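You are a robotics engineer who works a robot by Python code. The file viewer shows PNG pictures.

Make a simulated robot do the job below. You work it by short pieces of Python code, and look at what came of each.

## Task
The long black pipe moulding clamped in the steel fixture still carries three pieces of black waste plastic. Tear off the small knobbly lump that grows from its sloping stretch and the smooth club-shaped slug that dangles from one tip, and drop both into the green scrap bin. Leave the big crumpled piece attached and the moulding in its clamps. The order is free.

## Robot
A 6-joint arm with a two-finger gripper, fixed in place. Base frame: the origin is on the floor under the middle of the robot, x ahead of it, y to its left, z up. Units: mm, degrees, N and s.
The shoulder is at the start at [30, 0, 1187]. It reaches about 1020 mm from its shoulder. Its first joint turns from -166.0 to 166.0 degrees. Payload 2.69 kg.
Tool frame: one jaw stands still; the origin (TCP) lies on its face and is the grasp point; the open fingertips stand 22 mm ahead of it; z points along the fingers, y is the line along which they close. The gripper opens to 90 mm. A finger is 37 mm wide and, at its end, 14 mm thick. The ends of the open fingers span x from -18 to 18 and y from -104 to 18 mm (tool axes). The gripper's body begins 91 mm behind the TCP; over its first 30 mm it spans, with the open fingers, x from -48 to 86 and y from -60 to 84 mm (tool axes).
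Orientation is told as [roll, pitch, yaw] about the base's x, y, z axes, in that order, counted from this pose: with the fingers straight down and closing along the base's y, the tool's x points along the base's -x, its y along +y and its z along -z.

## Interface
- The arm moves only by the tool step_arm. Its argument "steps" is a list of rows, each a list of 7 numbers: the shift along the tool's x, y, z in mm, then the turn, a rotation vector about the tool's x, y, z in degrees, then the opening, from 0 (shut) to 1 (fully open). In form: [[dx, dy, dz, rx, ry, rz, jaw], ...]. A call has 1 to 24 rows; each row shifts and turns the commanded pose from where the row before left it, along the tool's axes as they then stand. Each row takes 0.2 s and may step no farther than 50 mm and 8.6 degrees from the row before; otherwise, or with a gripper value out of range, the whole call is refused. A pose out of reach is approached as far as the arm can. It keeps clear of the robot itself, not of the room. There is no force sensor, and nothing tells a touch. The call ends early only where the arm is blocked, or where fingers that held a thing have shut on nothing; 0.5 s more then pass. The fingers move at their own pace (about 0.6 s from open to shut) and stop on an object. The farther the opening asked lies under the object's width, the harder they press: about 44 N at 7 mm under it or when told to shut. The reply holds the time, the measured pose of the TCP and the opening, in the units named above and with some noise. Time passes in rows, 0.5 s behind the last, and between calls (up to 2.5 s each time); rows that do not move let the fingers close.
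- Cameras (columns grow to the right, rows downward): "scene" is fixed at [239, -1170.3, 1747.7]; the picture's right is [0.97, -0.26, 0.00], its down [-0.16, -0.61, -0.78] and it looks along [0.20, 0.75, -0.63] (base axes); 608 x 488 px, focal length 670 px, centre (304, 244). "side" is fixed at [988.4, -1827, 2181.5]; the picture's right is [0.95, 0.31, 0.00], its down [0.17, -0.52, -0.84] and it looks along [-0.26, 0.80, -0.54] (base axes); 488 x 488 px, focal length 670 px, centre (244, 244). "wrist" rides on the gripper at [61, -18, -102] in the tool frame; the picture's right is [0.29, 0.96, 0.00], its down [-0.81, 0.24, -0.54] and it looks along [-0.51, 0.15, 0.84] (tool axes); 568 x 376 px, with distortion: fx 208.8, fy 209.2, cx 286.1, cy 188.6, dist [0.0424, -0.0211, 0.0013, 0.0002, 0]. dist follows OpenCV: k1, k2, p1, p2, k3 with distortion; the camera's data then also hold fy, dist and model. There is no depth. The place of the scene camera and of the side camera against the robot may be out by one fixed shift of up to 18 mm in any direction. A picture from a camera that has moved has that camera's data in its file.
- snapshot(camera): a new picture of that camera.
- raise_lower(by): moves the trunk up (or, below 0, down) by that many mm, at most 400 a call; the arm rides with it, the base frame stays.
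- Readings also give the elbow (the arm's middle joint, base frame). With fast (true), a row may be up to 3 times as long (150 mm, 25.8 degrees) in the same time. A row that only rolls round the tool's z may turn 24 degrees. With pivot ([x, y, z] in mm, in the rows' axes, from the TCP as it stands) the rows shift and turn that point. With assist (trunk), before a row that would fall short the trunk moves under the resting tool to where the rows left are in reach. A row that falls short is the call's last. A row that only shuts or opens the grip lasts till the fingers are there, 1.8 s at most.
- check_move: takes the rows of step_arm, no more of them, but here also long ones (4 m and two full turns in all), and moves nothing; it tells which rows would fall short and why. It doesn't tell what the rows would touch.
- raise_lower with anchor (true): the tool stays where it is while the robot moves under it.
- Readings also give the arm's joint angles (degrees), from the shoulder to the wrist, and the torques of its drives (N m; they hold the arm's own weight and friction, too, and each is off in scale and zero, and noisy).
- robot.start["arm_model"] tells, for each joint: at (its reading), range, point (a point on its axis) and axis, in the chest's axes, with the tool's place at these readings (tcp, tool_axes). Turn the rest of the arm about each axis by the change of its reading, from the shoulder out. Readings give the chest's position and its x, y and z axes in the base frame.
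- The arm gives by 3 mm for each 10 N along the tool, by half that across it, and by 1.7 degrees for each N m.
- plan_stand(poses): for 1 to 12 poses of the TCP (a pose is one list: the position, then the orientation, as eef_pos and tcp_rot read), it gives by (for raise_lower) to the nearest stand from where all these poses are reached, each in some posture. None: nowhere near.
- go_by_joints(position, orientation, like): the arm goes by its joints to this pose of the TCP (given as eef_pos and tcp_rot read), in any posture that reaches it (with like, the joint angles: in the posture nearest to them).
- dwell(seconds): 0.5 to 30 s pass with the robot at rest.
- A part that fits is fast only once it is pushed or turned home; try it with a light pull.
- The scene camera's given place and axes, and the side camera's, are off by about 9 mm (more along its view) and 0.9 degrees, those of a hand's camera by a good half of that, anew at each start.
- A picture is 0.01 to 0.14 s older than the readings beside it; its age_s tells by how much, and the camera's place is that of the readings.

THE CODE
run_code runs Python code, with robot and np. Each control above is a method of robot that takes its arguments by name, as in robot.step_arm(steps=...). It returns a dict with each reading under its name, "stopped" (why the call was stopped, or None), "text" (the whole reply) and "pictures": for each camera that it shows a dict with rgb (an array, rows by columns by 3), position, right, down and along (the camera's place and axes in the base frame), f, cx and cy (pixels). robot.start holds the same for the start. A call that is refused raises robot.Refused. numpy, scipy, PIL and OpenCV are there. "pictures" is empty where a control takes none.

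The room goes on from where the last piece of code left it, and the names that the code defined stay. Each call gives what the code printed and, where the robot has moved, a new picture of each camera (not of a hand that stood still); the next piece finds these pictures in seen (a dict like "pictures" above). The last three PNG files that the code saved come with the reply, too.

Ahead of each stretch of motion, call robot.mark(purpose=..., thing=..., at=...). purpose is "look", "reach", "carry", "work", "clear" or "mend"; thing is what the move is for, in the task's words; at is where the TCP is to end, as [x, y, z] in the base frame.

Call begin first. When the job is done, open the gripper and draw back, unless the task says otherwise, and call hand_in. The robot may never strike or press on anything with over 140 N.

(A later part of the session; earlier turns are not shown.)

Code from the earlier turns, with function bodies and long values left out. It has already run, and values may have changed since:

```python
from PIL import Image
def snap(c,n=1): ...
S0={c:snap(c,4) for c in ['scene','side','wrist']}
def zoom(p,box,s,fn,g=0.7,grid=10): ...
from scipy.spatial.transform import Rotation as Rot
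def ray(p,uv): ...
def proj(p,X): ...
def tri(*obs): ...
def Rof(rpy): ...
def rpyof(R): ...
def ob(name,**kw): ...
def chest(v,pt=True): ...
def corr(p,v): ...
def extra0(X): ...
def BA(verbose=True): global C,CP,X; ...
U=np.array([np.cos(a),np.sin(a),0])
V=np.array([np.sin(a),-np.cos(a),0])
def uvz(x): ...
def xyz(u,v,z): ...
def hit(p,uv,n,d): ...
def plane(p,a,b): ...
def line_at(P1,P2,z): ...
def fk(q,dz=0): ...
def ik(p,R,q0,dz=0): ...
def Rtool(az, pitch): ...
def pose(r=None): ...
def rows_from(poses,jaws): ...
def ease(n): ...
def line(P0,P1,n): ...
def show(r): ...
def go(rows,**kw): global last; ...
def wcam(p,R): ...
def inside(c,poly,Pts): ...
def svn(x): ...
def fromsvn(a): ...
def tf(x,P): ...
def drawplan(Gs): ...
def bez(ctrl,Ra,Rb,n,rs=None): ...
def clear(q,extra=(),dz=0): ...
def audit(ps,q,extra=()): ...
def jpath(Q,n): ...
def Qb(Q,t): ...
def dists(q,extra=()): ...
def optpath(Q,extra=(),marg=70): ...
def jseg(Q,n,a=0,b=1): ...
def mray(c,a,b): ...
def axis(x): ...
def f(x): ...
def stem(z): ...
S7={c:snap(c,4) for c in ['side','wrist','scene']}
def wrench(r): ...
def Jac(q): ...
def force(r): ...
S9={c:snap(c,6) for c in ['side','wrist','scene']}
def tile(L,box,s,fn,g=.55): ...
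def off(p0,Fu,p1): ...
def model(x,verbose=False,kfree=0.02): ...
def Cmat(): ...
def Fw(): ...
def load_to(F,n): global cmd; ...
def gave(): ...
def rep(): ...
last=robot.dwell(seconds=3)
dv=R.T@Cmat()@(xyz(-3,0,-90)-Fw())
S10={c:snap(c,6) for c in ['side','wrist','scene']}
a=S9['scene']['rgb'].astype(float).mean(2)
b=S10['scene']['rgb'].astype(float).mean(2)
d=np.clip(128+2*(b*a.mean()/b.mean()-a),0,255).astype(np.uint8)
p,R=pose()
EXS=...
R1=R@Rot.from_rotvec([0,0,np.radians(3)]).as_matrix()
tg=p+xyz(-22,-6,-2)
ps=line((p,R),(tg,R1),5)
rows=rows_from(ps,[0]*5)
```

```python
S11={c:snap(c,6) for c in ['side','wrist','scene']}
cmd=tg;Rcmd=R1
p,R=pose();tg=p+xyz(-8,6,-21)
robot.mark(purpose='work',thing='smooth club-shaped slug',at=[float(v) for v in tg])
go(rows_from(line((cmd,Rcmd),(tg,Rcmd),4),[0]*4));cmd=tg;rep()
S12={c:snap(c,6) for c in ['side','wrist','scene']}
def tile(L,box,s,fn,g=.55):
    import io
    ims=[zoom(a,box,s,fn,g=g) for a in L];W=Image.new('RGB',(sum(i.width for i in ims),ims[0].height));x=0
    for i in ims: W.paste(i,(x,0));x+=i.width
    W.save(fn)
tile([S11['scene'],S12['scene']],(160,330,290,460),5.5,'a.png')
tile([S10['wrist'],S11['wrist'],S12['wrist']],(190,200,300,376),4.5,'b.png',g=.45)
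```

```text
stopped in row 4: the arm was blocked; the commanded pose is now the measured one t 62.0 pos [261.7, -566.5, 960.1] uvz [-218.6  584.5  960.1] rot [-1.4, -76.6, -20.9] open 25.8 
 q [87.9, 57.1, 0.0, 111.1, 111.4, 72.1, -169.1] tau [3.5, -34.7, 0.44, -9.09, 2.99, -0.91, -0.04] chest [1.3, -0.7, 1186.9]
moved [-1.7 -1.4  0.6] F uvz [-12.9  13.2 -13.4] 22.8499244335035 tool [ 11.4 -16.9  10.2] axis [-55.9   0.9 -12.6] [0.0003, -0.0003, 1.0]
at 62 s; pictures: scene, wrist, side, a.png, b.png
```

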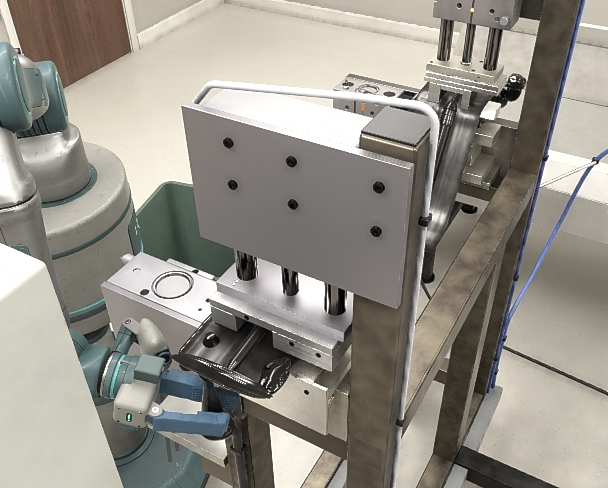

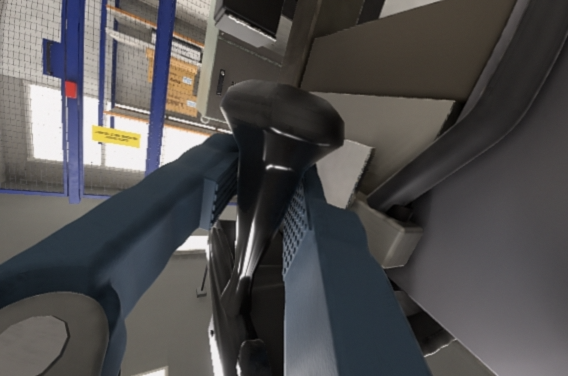

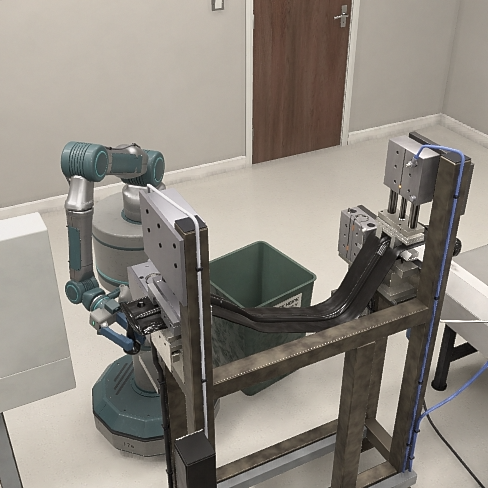

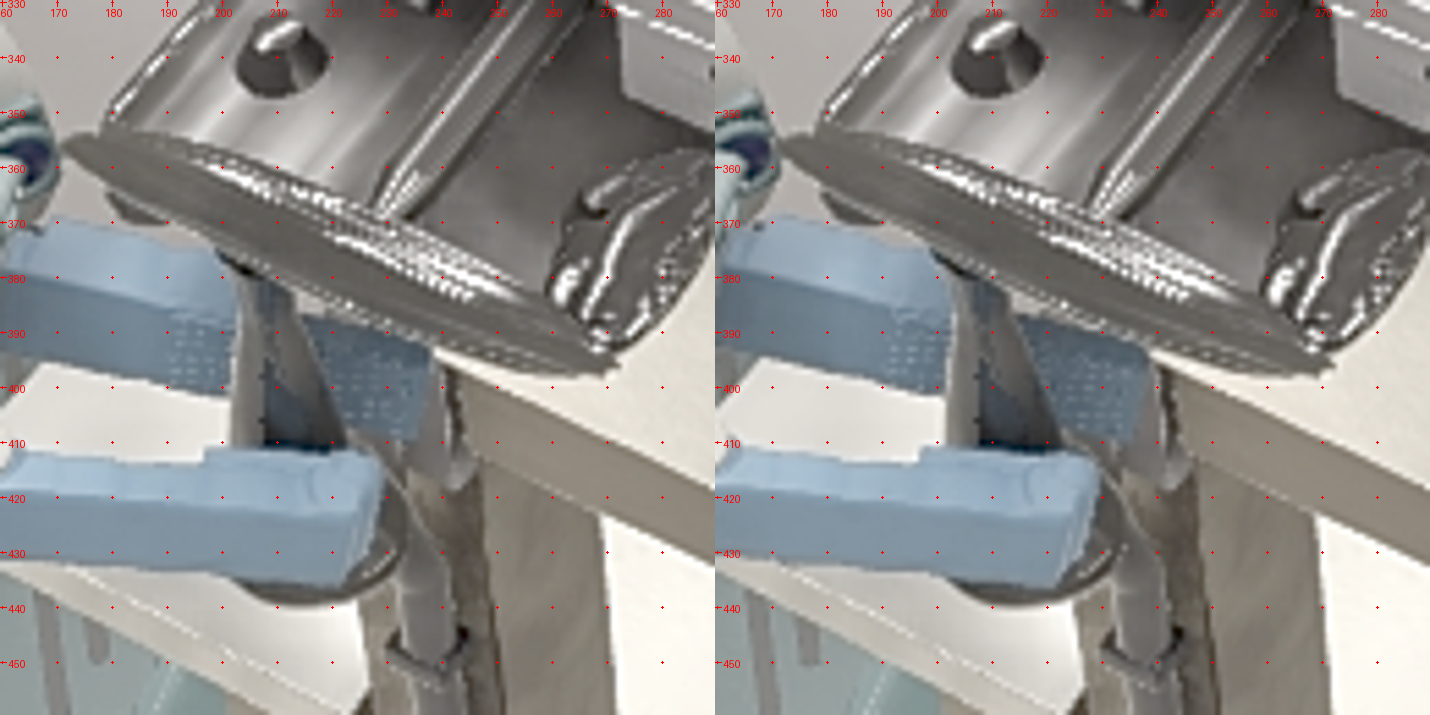

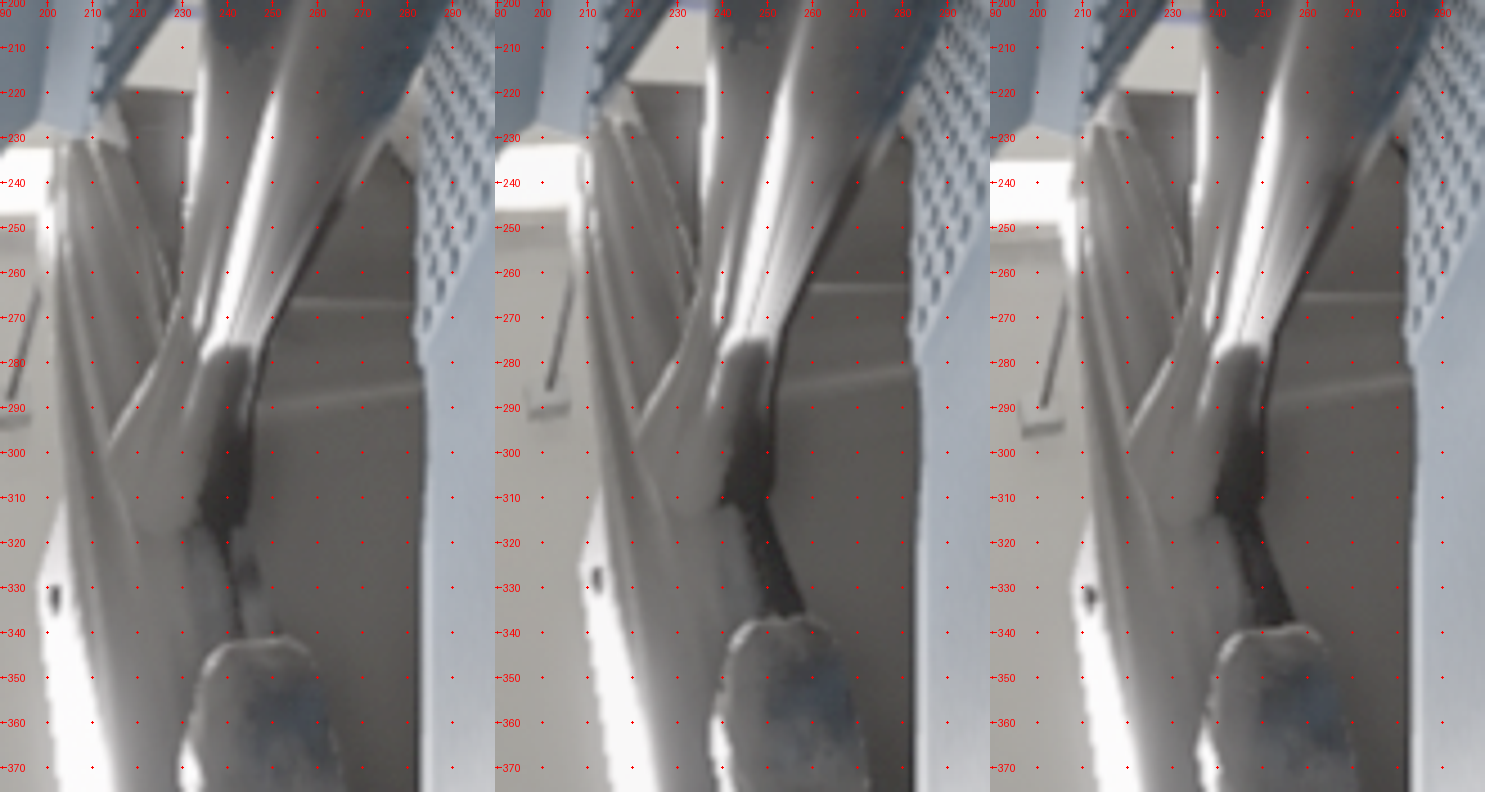

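```python
p,R=pose();pD=p.copy()
dv=R.T@Cmat()@(xyz(-3,0,-95)-Fw());print(dv)
rows=[[*map(float,dv/2),0,0,1.5,0]]*2;print(robot.check_move(steps=rows)['text'])
robot.mark(purpose='work',thing='smooth club-shaped slug',at=[float(v) for v in p+R@dv])
go(rows);rep()
zoom(snap('wrist',3),(150,50,370,376),3.5,'a.png',g=0.5,grid=20)
zoom(snap('scene',3),(100,320,300,488),6,'b.png')
```

```text
[28.3 10.   3.6]
every row is in reach
stopped in row 2: the arm was blocked; the commanded pose is now the measured one t 63.2 pos [262.2, -564.1, 956.1] uvz [-216.5  583.2  956.1] rot [-4.9, -77.2, -18.5] open 26.6 
 q [87.7, 57.6, 0.0, 111.8, 113.2, 72.9, -171.2] tau [0.81, -42.16, -0.23, -9.5, 2.43, 1.14, 0.27] chest [1.1, -0.7, 1185.6]
moved [ 2.1 -1.3 -4. ] F uvz [-8.2 13.4 -3. ] 16.00598731815841 tool [  1.1 -12.5  10. ] axis [-56.    0.2 -12. ] [0.0002, -0.0013, 1.0]
at 63 s; pictures: scene, wrist, side, a.png, b.png
```

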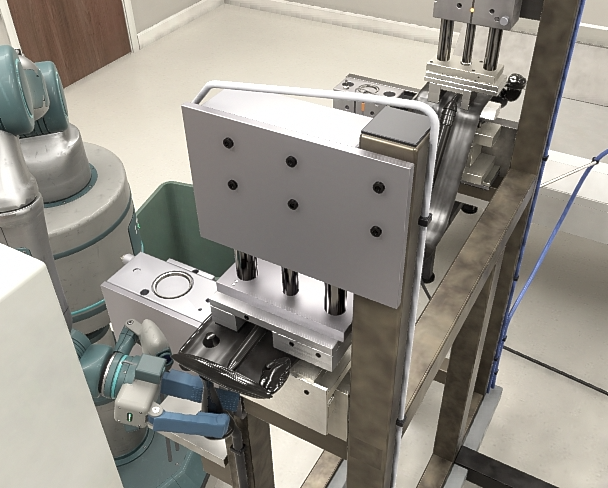

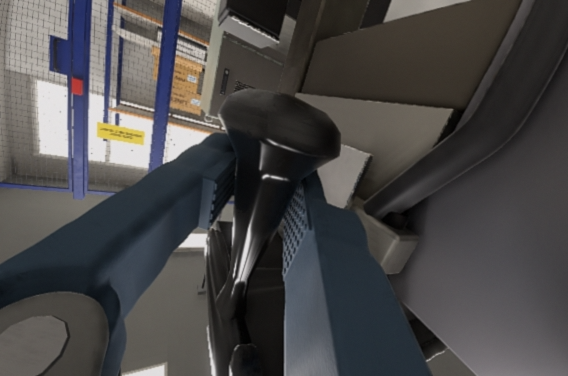

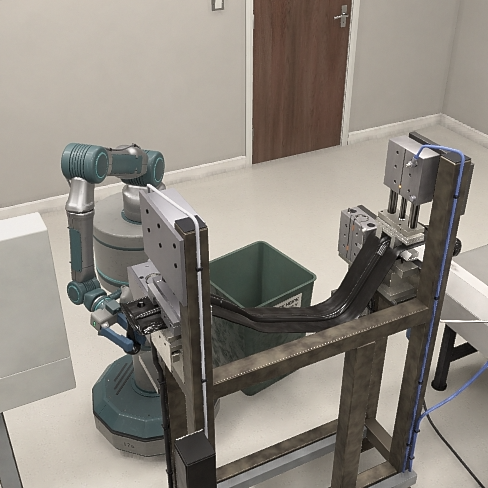

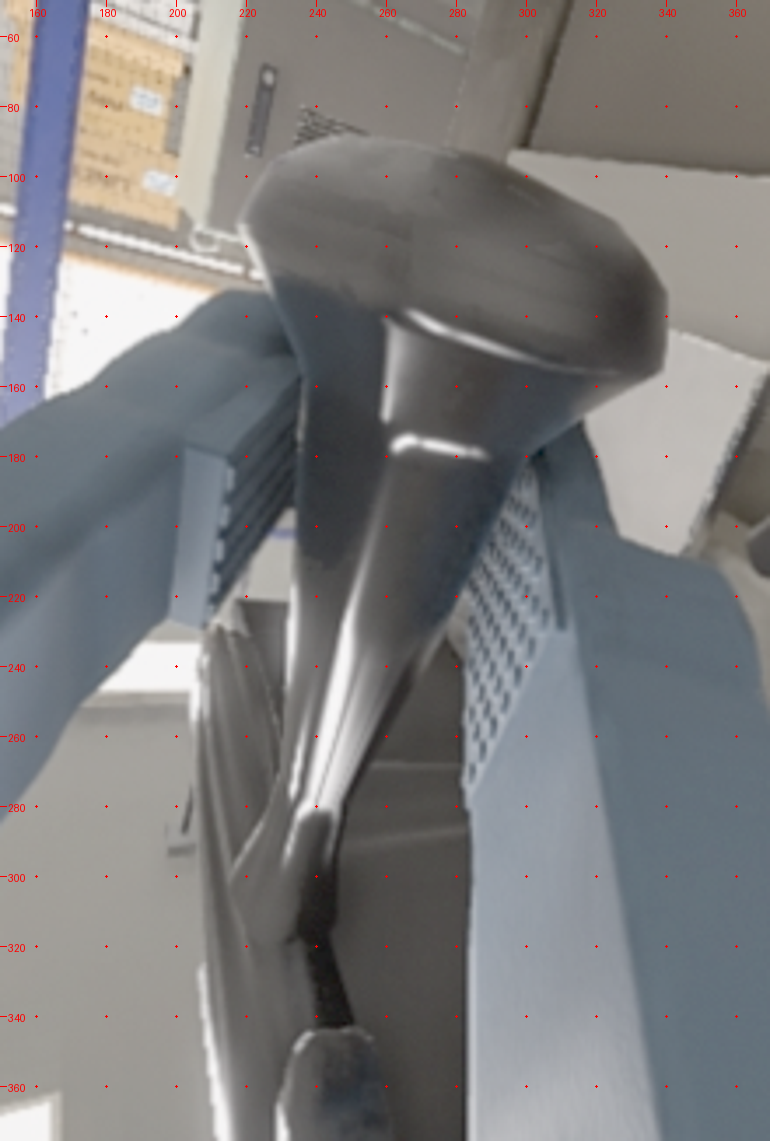

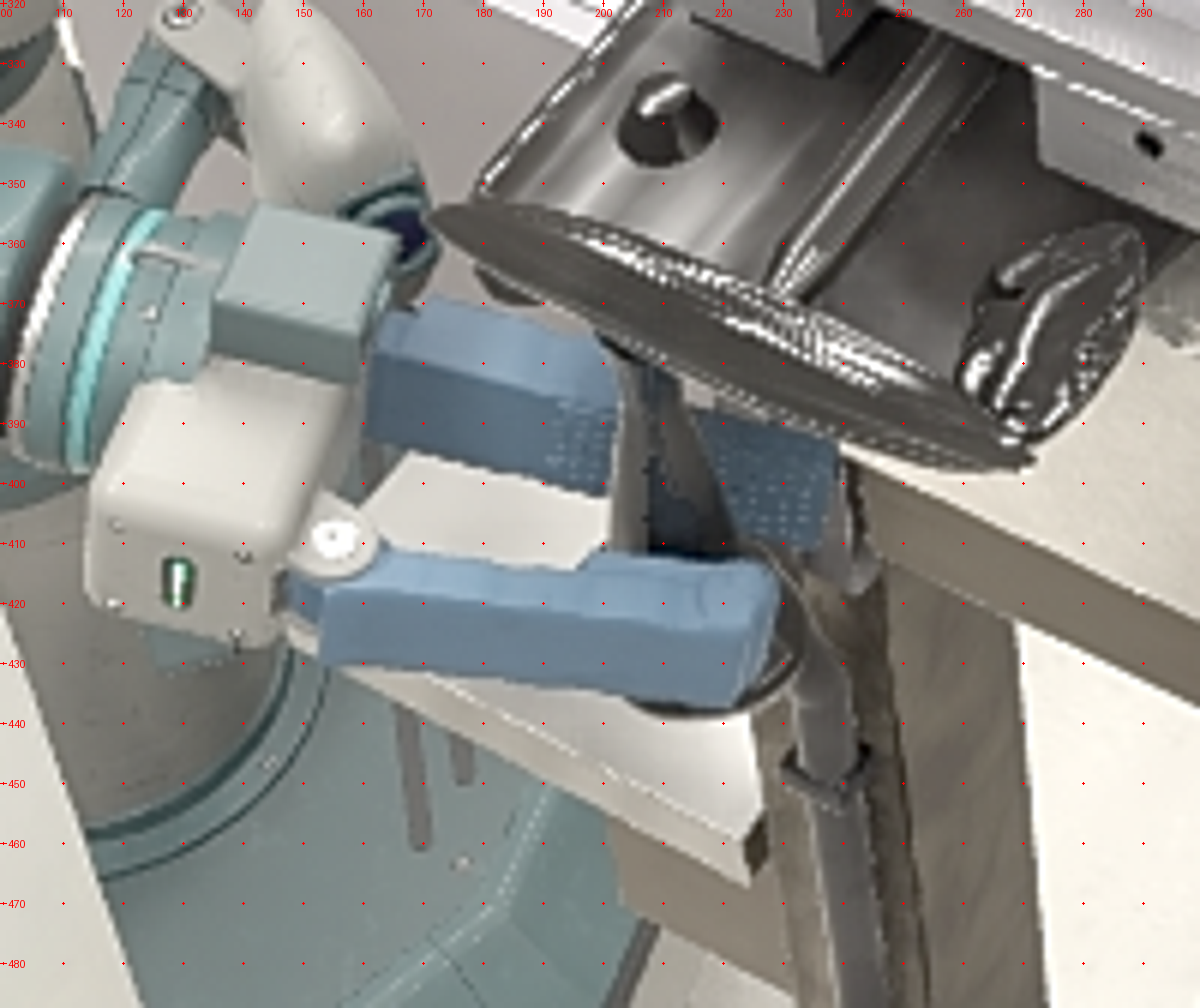

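```python
S13={c:snap(c,6) for c in ['side','wrist','scene']}
p,R=pose();pD=p.copy();PV=xyz(-236,610,1048)
def swing(p,R,deg,ax=U):
    Q_=Rot.from_rotvec(ax*np.radians(deg)).as_matrix();return PV+Q_@(p-PV),Q_@R
print(uvz(swing(p,R,8)[0]-p))
sg=8 if (swing(p,R,8)[0]-p)@V<0 else -8
un=-Cmat()@Fw()
ps=[(p,R),(p+un,R)]+[(swing(p,R,sg*k/4)[0]+un,swing(p,R,sg*k/4)[1]) for k in range(1,5)]
audit(ps,last['joint angles'])
robot.mark(purpose='work',thing='smooth club-shaped slug',at=[float(v) for v in ps[-1][0]])
go(rows_from(ps,[0]*5));rep()
S14={c:snap(c,6) for c in ['side','wrist','scene']}
tile([S13['scene'],S14['scene']],(160,330,290,460),5.5,'a.png')
tile([S13['wrist'],S14['wrist']],(190,200,300,376),5,'b.png',g=.45)
```

```text
[  0.  -12.5   4.6]
[-216.5  583.2  956.1] [  87.6   57.8    0.   111.6  113.3   72.8 -171.2] 0.0 ((13, 'block', 0), 441)
[-213.2  578.1  956.5] [  87.8   57.5    0.   112.7  113.4   73.2 -171.9] 0.0 ((10, 'block', 0), 435)
[-213.2  575.   957.5] [  87.9   56.3    0.   113.4  112.6   71.2 -170.6] 0.0 ((10, 'block', 0), 432)
[-213.2  571.8  958.6] [  87.9   55.1    0.   114.1  111.8   69.2 -169.1] 0.0 ((10, 'block', 0), 430)
[-213.2  568.7  959.8] [  88.    53.9    0.   114.7  110.9   67.2 -167.6] 0.0 ((10, 'block', 0), 428)
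[-213.2  565.6  961.1] [  88.    52.7    0.   115.2  110.    65.2 -165.9] 0.0 ((10, 'block', 0), 426)
max step 6.022096467655632 2.0000000000000013
None t 64.5 pos [263.4, -563.6, 956.1] uvz [-215.3  583.7  956.1] rot [6.1, -70.9, -27.7] open 26.9 
 q [87.8, 53.8, 0.0, 113.1, 109.0, 66.5, -165.2] tau [5.88, -39.21, 0.49, 5.98, -4.77, 2.8, 0.45] chest [5.3, -10.2, 1187.5]
moved [1.2 0.5 0. ] F uvz [  9.  -46.1  16.6] 49.80757962941034 tool [ -2.1  26.7 -42. ] axis [-54.3   3.2 -18. ] [0.0039, -0.0085, 1.0]
at 64 s; pictures: scene, wrist, side, a.png, b.png
```

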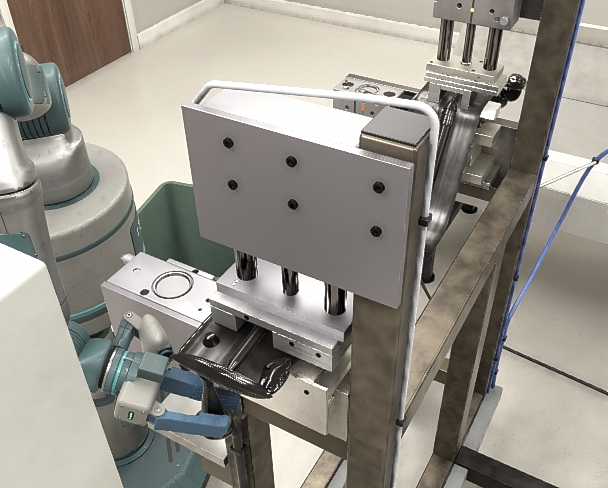

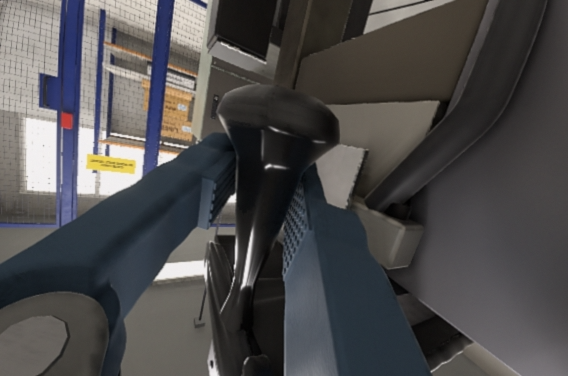

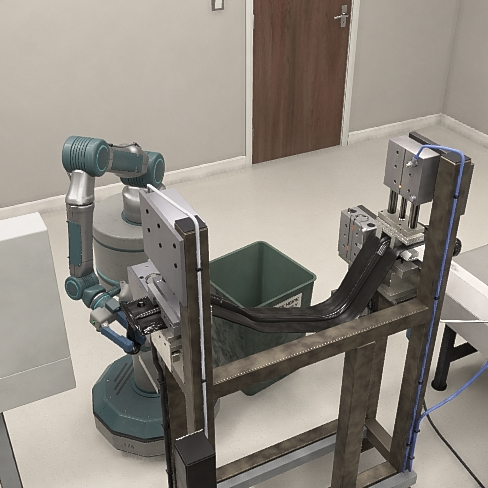

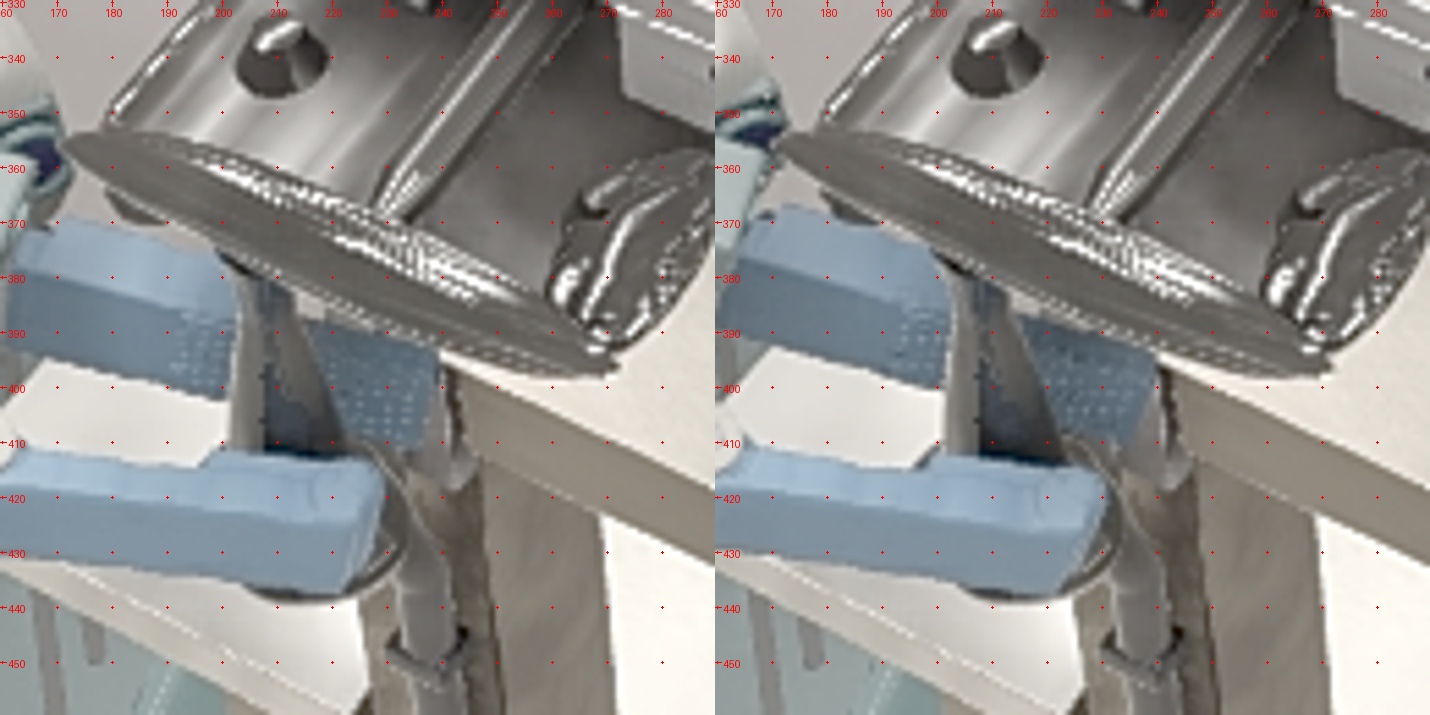

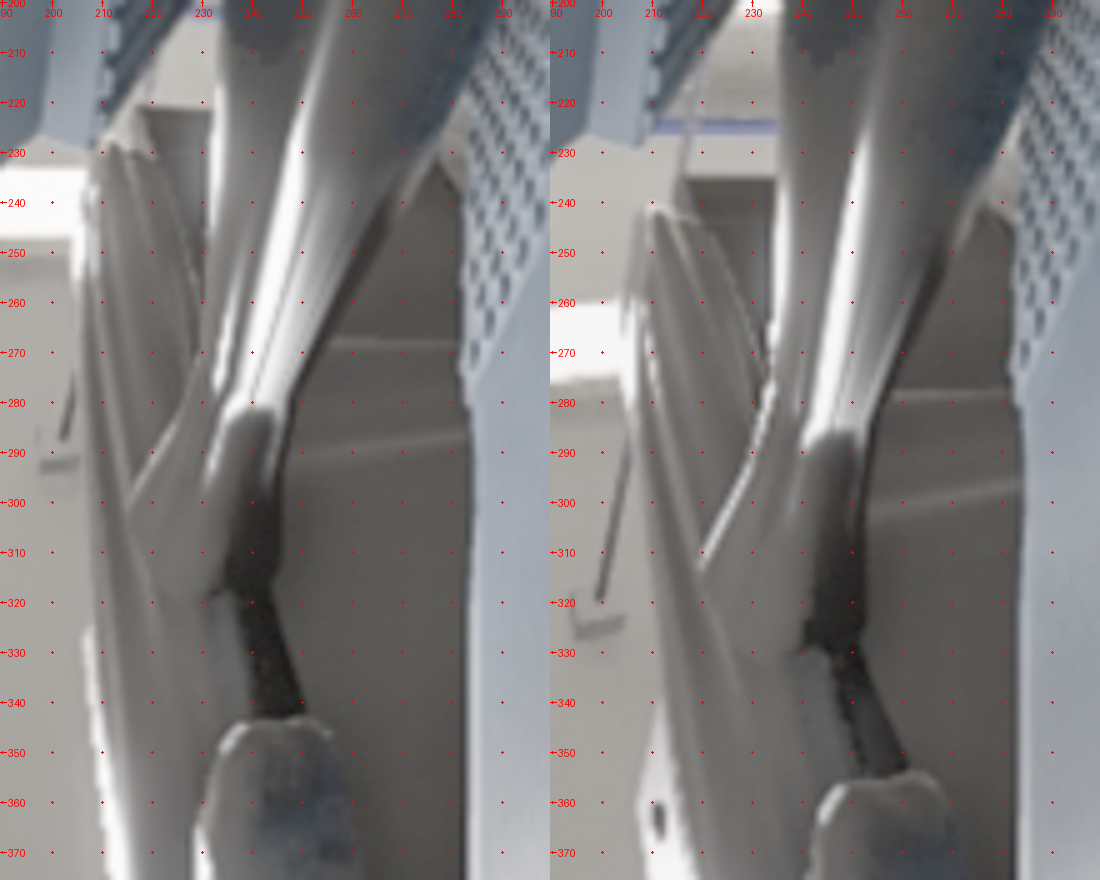

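```python
for S in (S0,S9,S10,S11,S12,S13,S14):
    a=S['scene']['rgb'].astype(float).mean(2);col=a[437:444,210:217].mean(1);print('%.2f'%(444-((col-col.min())/(col[-1]-col.min()))[1:].sum()),end=' ')
cmd,Rcmd=ps[-1]
p,R=pose();pD=p.copy();Cm=Cmat();F0=Fw()
print('\ncheck',uvz(cmd-p),uvz(Cm@F0))
d1=R.T@Cm@(xyz(-2,0,-52)-F0);d2=R.T@Cm@xyz(-1,0,-52);print(d1,d2)
rows=[[*map(float,d1/4),0,0,0,0]]*4+[[*map(float,d2),0,0,0,0]]
away=R.T@xyz(-5,0,-28);rows2=[[*map(float,away*.6),0,0,0,0],[*map(float,away*.4),0,0,0,0]]
robot.mark(purpose='work',thing='smooth club-shaped slug',at=[float(v) for v in p+xyz(-3,0,-33)])
last=robot.step_arm(steps=rows);r1=last;F1=Fw()
if last['stopped'] and np.linalg.norm(F1)<11: last=robot.step_arm(steps=rows2)
show(r1);print(uvz(F1));show(last);rep()
zoom(snap('wrist',3),(150,50,370,376),3.5,'a.png',g=0.5,grid=20)
zoom(snap('scene',3),(100,320,300,488),6,'b.png')
```

```text
439.26 439.15 440.38 440.21 440.24 439.66 439.48 
check [  2.1 -18.    5. ] [  3.7 -17.2   4.1]
[15.5 -8.9 20.2] [16.6  1.7  5.5]
stopped in row 5: the arm was blocked; the commanded pose is now the measured one t 66.1 pos [262.5, -565.3, 954.2] uvz [-217.2  584.2  954.2] rot [-3.0, -70.5, -20.6] open 26.9 
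 q [86.6, 54.5, 0.0, 112.7, 112.6, 65.2, -168.6] tau [3.54, -38.91, 0.42, -10.33, 3.54, 0.17, 0.35] chest [1.2, 0.4, 1186.1]
[-13.1  13.8  -8.3]
stopped in row 5: the arm was blocked; the commanded pose is now the measured one t 66.1 pos [262.5, -565.3, 954.2] uvz [-217.2  584.2  954.2] rot [-3.0, -70.5, -20.6] open 26.9 
 q [86.6, 54.5, 0.0, 112.7, 112.6, 65.2, -168.6] tau [3.54, -38.91, 0.42, -10.33, 3.54, 0.17, 0.35] chest [1.2, 0.4, 1186.1]
moved [-1.8  0.6 -1.9] F uvz [-13.1  13.8  -8.3] 20.781924470659195 tool [  5.4 -17.1  10.5] axis [-54.2   0.3 -18.5] [0.0004, -0.0006, 1.0]
at 66 s; pictures: scene, wrist, side, a.png, b.png
```

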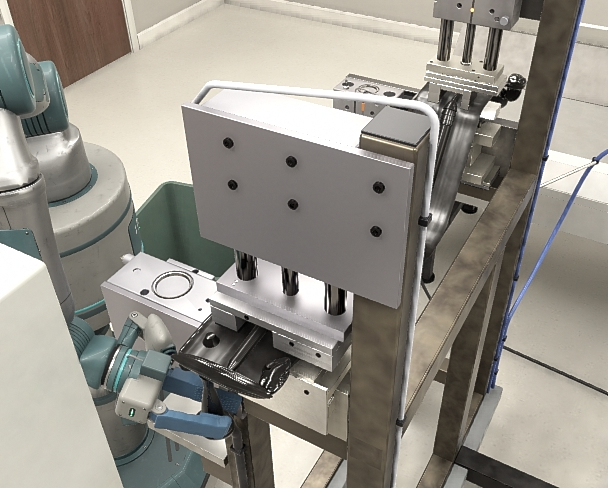

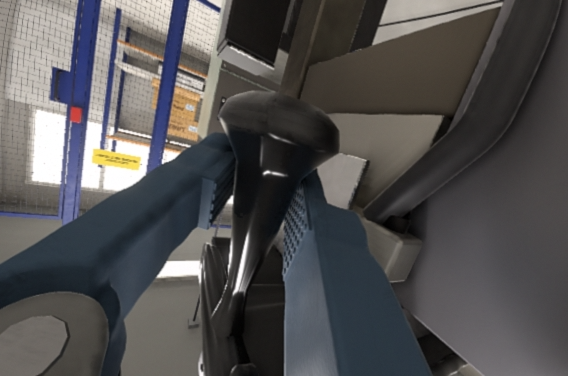

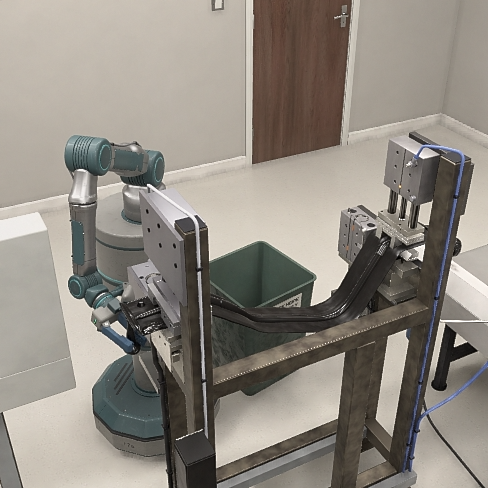

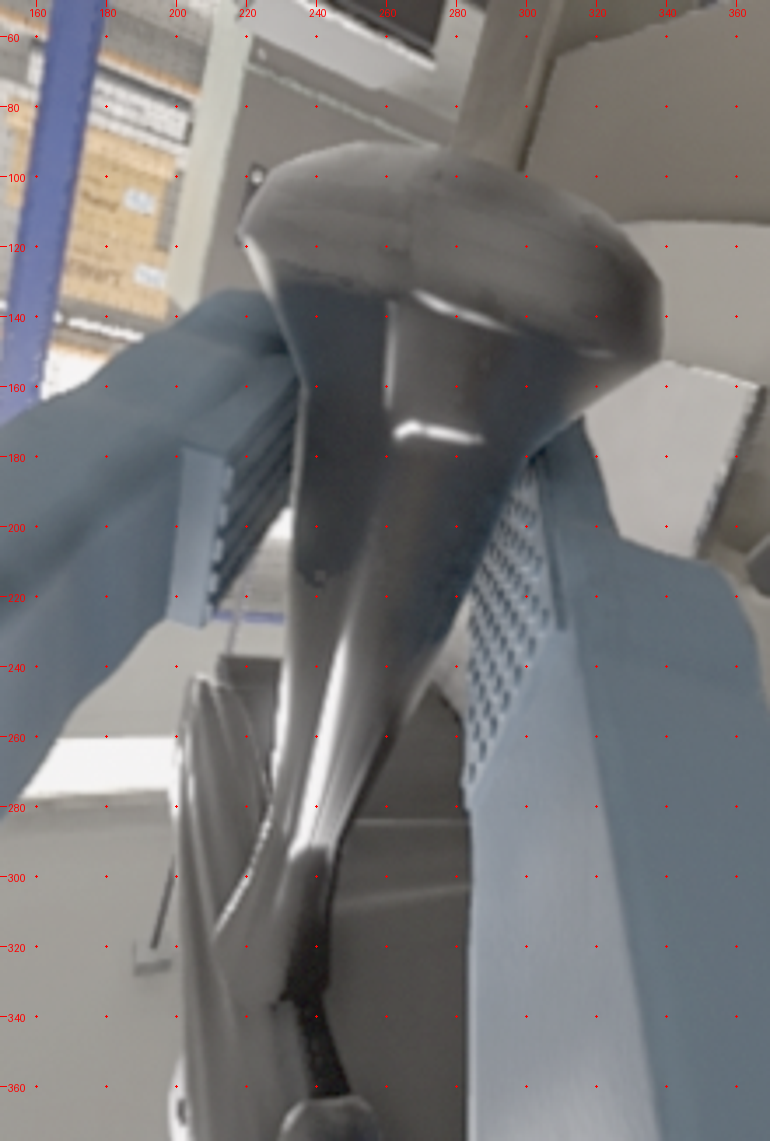

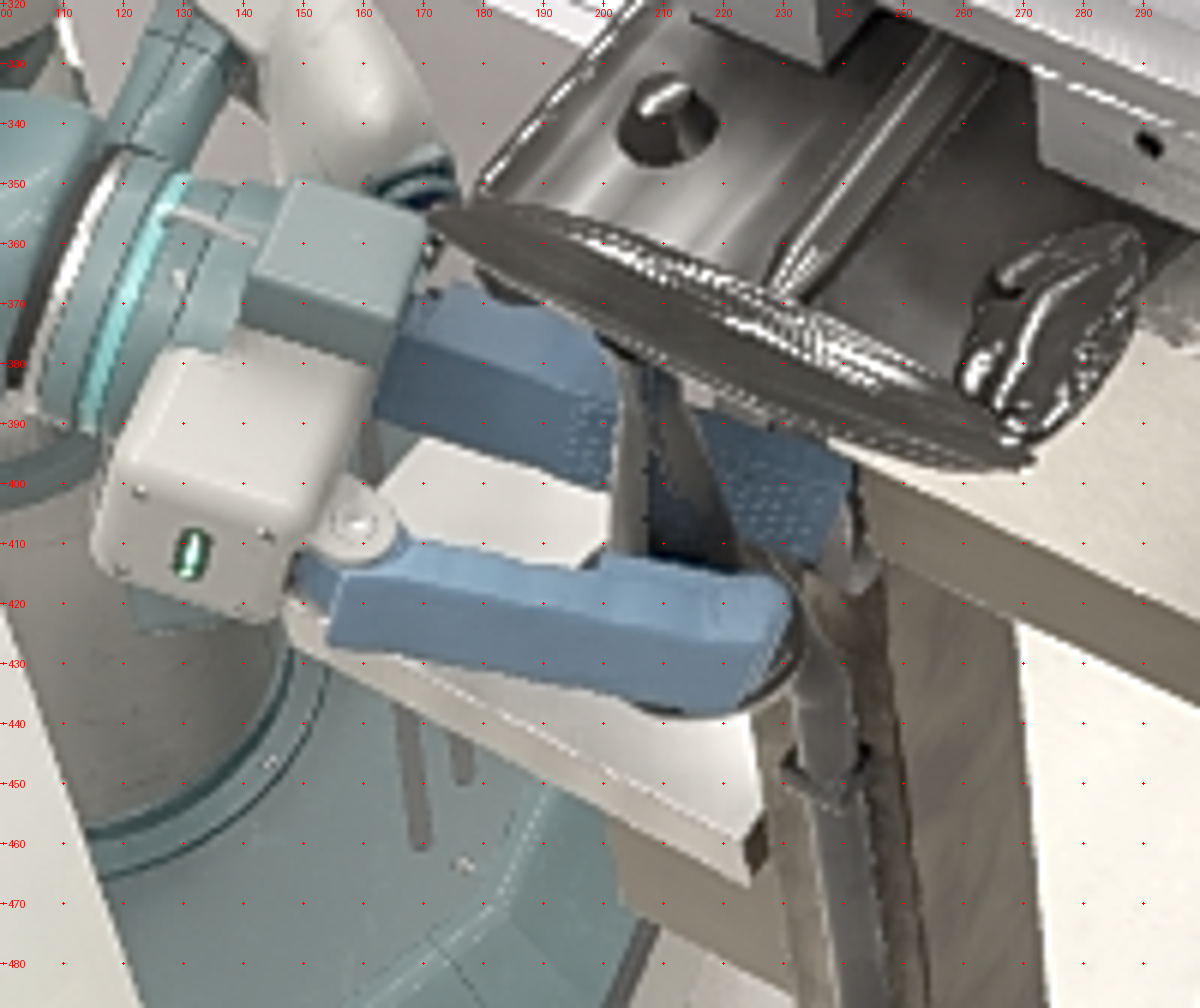

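```python
S15={c:snap(c,6) for c in ['side','wrist','scene']}
def grid(L,box,s,fn,nc,g=.6):
    ims=[zoom(a,box,s,fn,g=g) for a in L];w,h=ims[0].size;W=Image.new('RGB',(w*nc,h*-(-len(ims)//nc)))
    for i,im in enumerate(ims): W.paste(im,(i%nc*w,i//nc*h))
    W.save(fn)
grid([S['scene'] for S in (S9,S10,S11)],(165,345,285,405),8,'a.png',1)
grid([S['side'] for S in (S7,S9,S10,S11)],(115,296,150,358),11,'b.png',4)
grid([S['wrist'] for S in (S9,S10,S11)],(180,200,300,376),4,'c.png',3,g=.45)
```

```text
at 66 s; pictures: a.png, b.png, c.png
```

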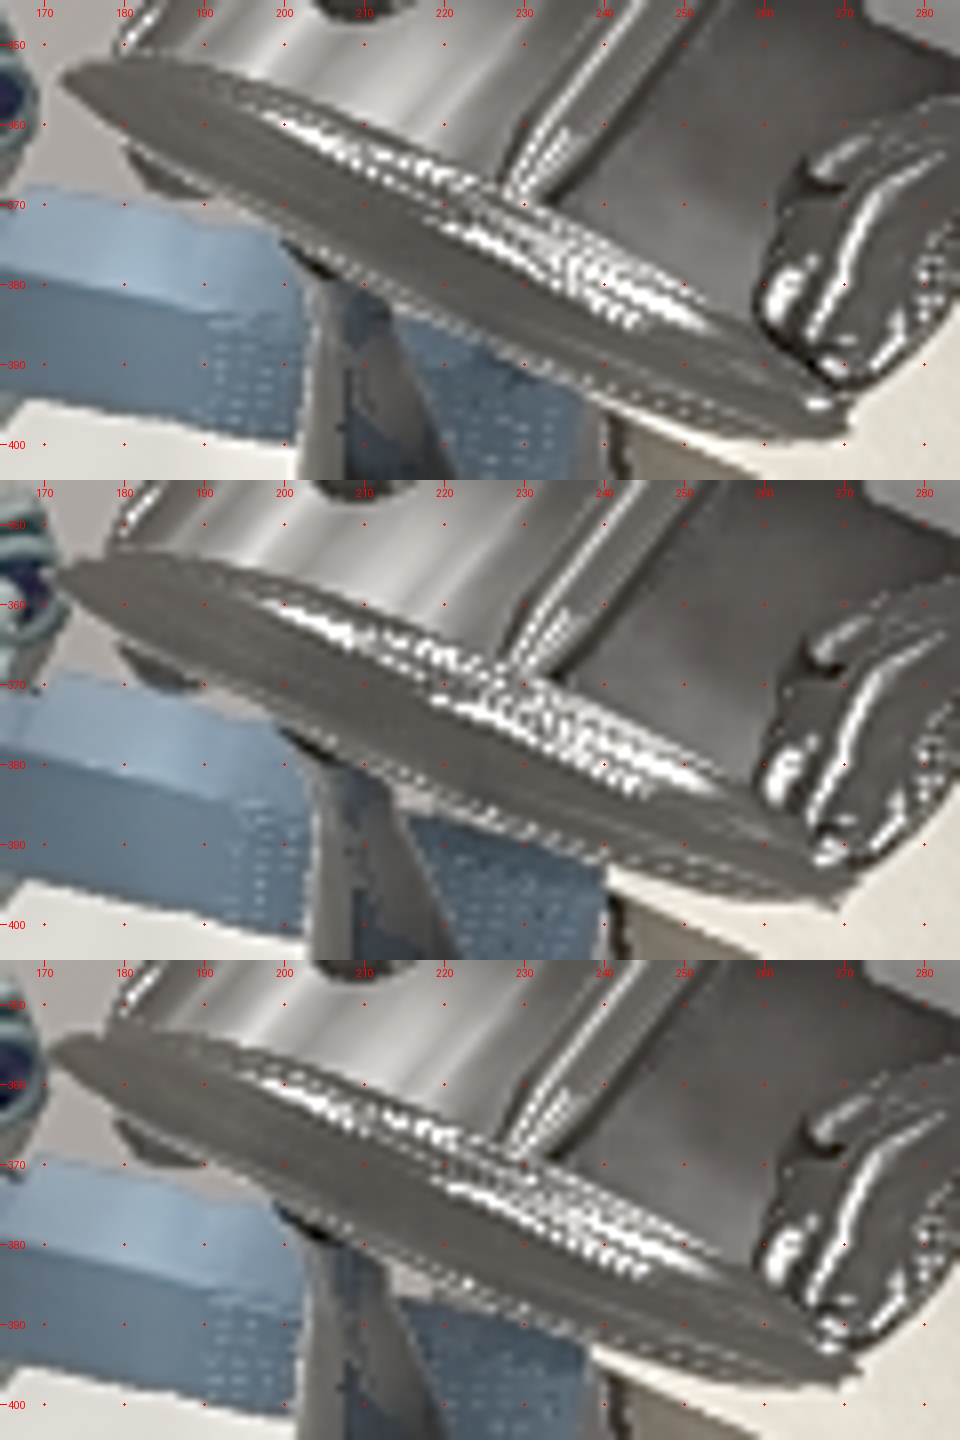

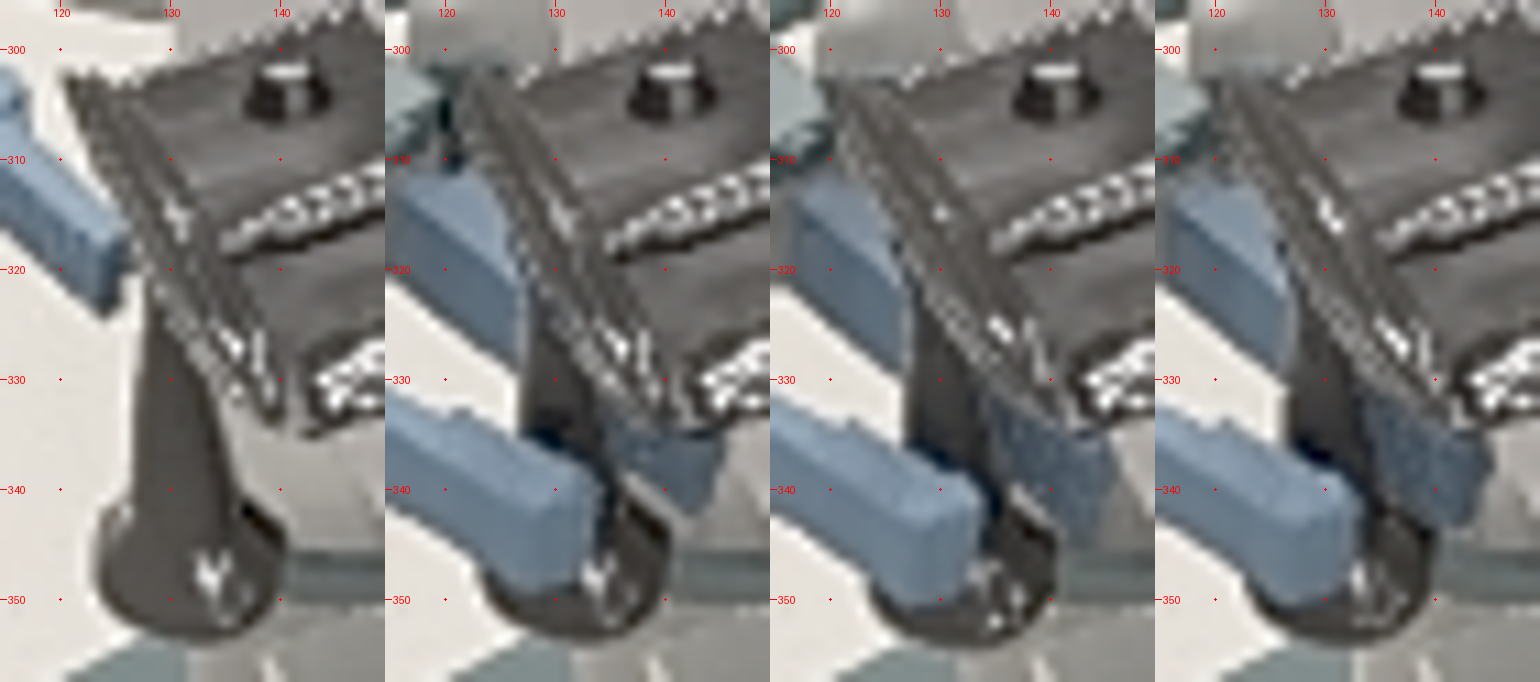

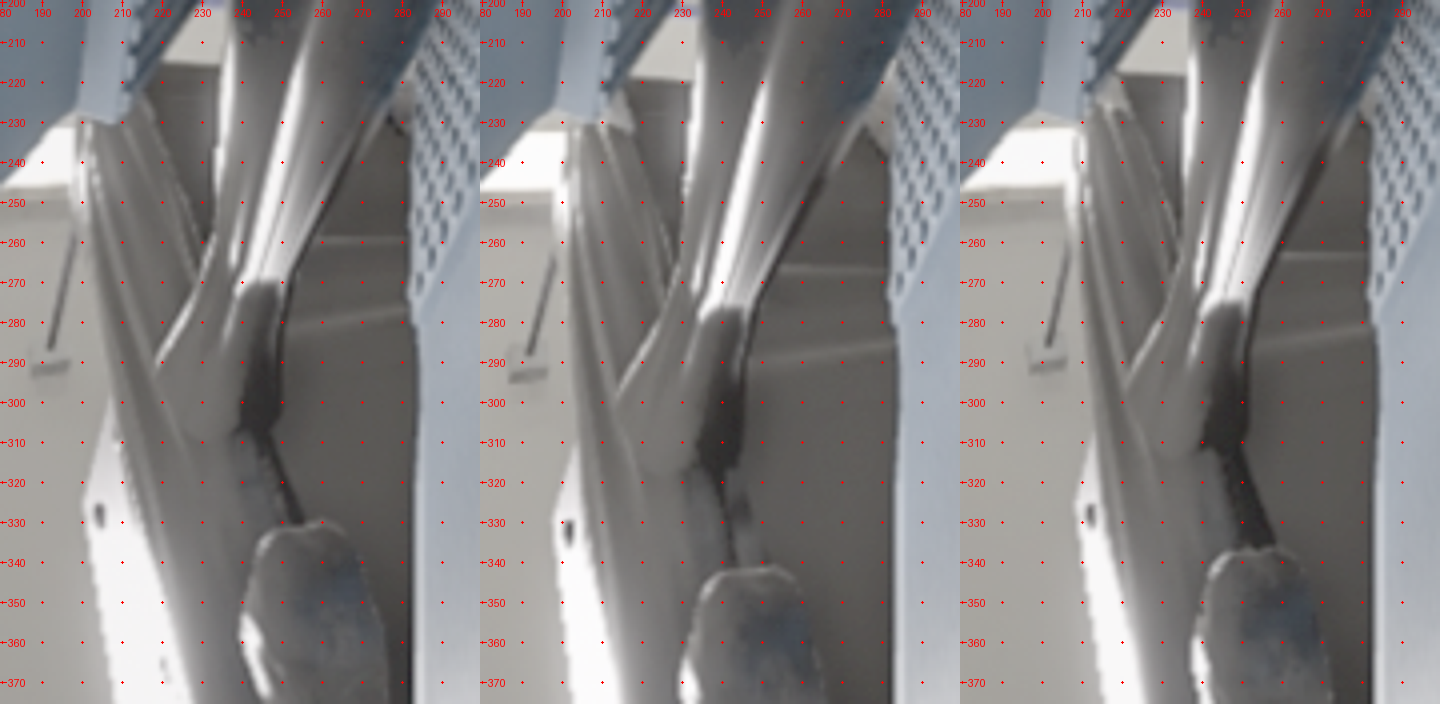

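```python
p,R=pose();pD=p.copy();Cm=Cmat();F0=Fw()
d1=R.T@Cm@(xyz(-14,0,-1)-F0);print(d1)
robot.mark(purpose='work',thing='smooth club-shaped slug',at=[float(v) for v in p+xyz(-6,0,0)])
go([[*map(float,d1/2),0,0,0,0]]*2+[[0,0,0,0,0,.7,0]]*6,pivot=[16,-14,-6]);rep()
S16={c:snap(c,6) for c in ['side','wrist','scene']}
tile([S15['scene'],S16['scene']],(160,330,290,460),5.5,'a.png')
tile([S15['wrist'],S16['wrist']],(190,200,300,376),5,'b.png',g=.45)
```

```text
[-0.4  1.4 -5.4]
None t 67.9 pos [263.2, -565.6, 955.6] uvz [-216.9  584.9  955.6] rot [6.6, -70.8, -30.8] open 26.6 
 q [86.9, 54.5, 0.0, 112.7, 112.3, 65.8, -165.3] tau [7.14, -40.45, -0.03, -6.48, 2.66, 0.47, 0.66] chest [2.3, -2.7, 1187.2]
moved [0.3 0.7 1.4] F uvz [-13.5  -0.5  -2.9] 13.779456208676304 tool [  3.9 -12.6  -4. ] axis [-54.2   3.4 -18.1] [0.0017, -0.0019, 1.0]
at 68 s; pictures: scene, wrist, side, a.png, b.png
```

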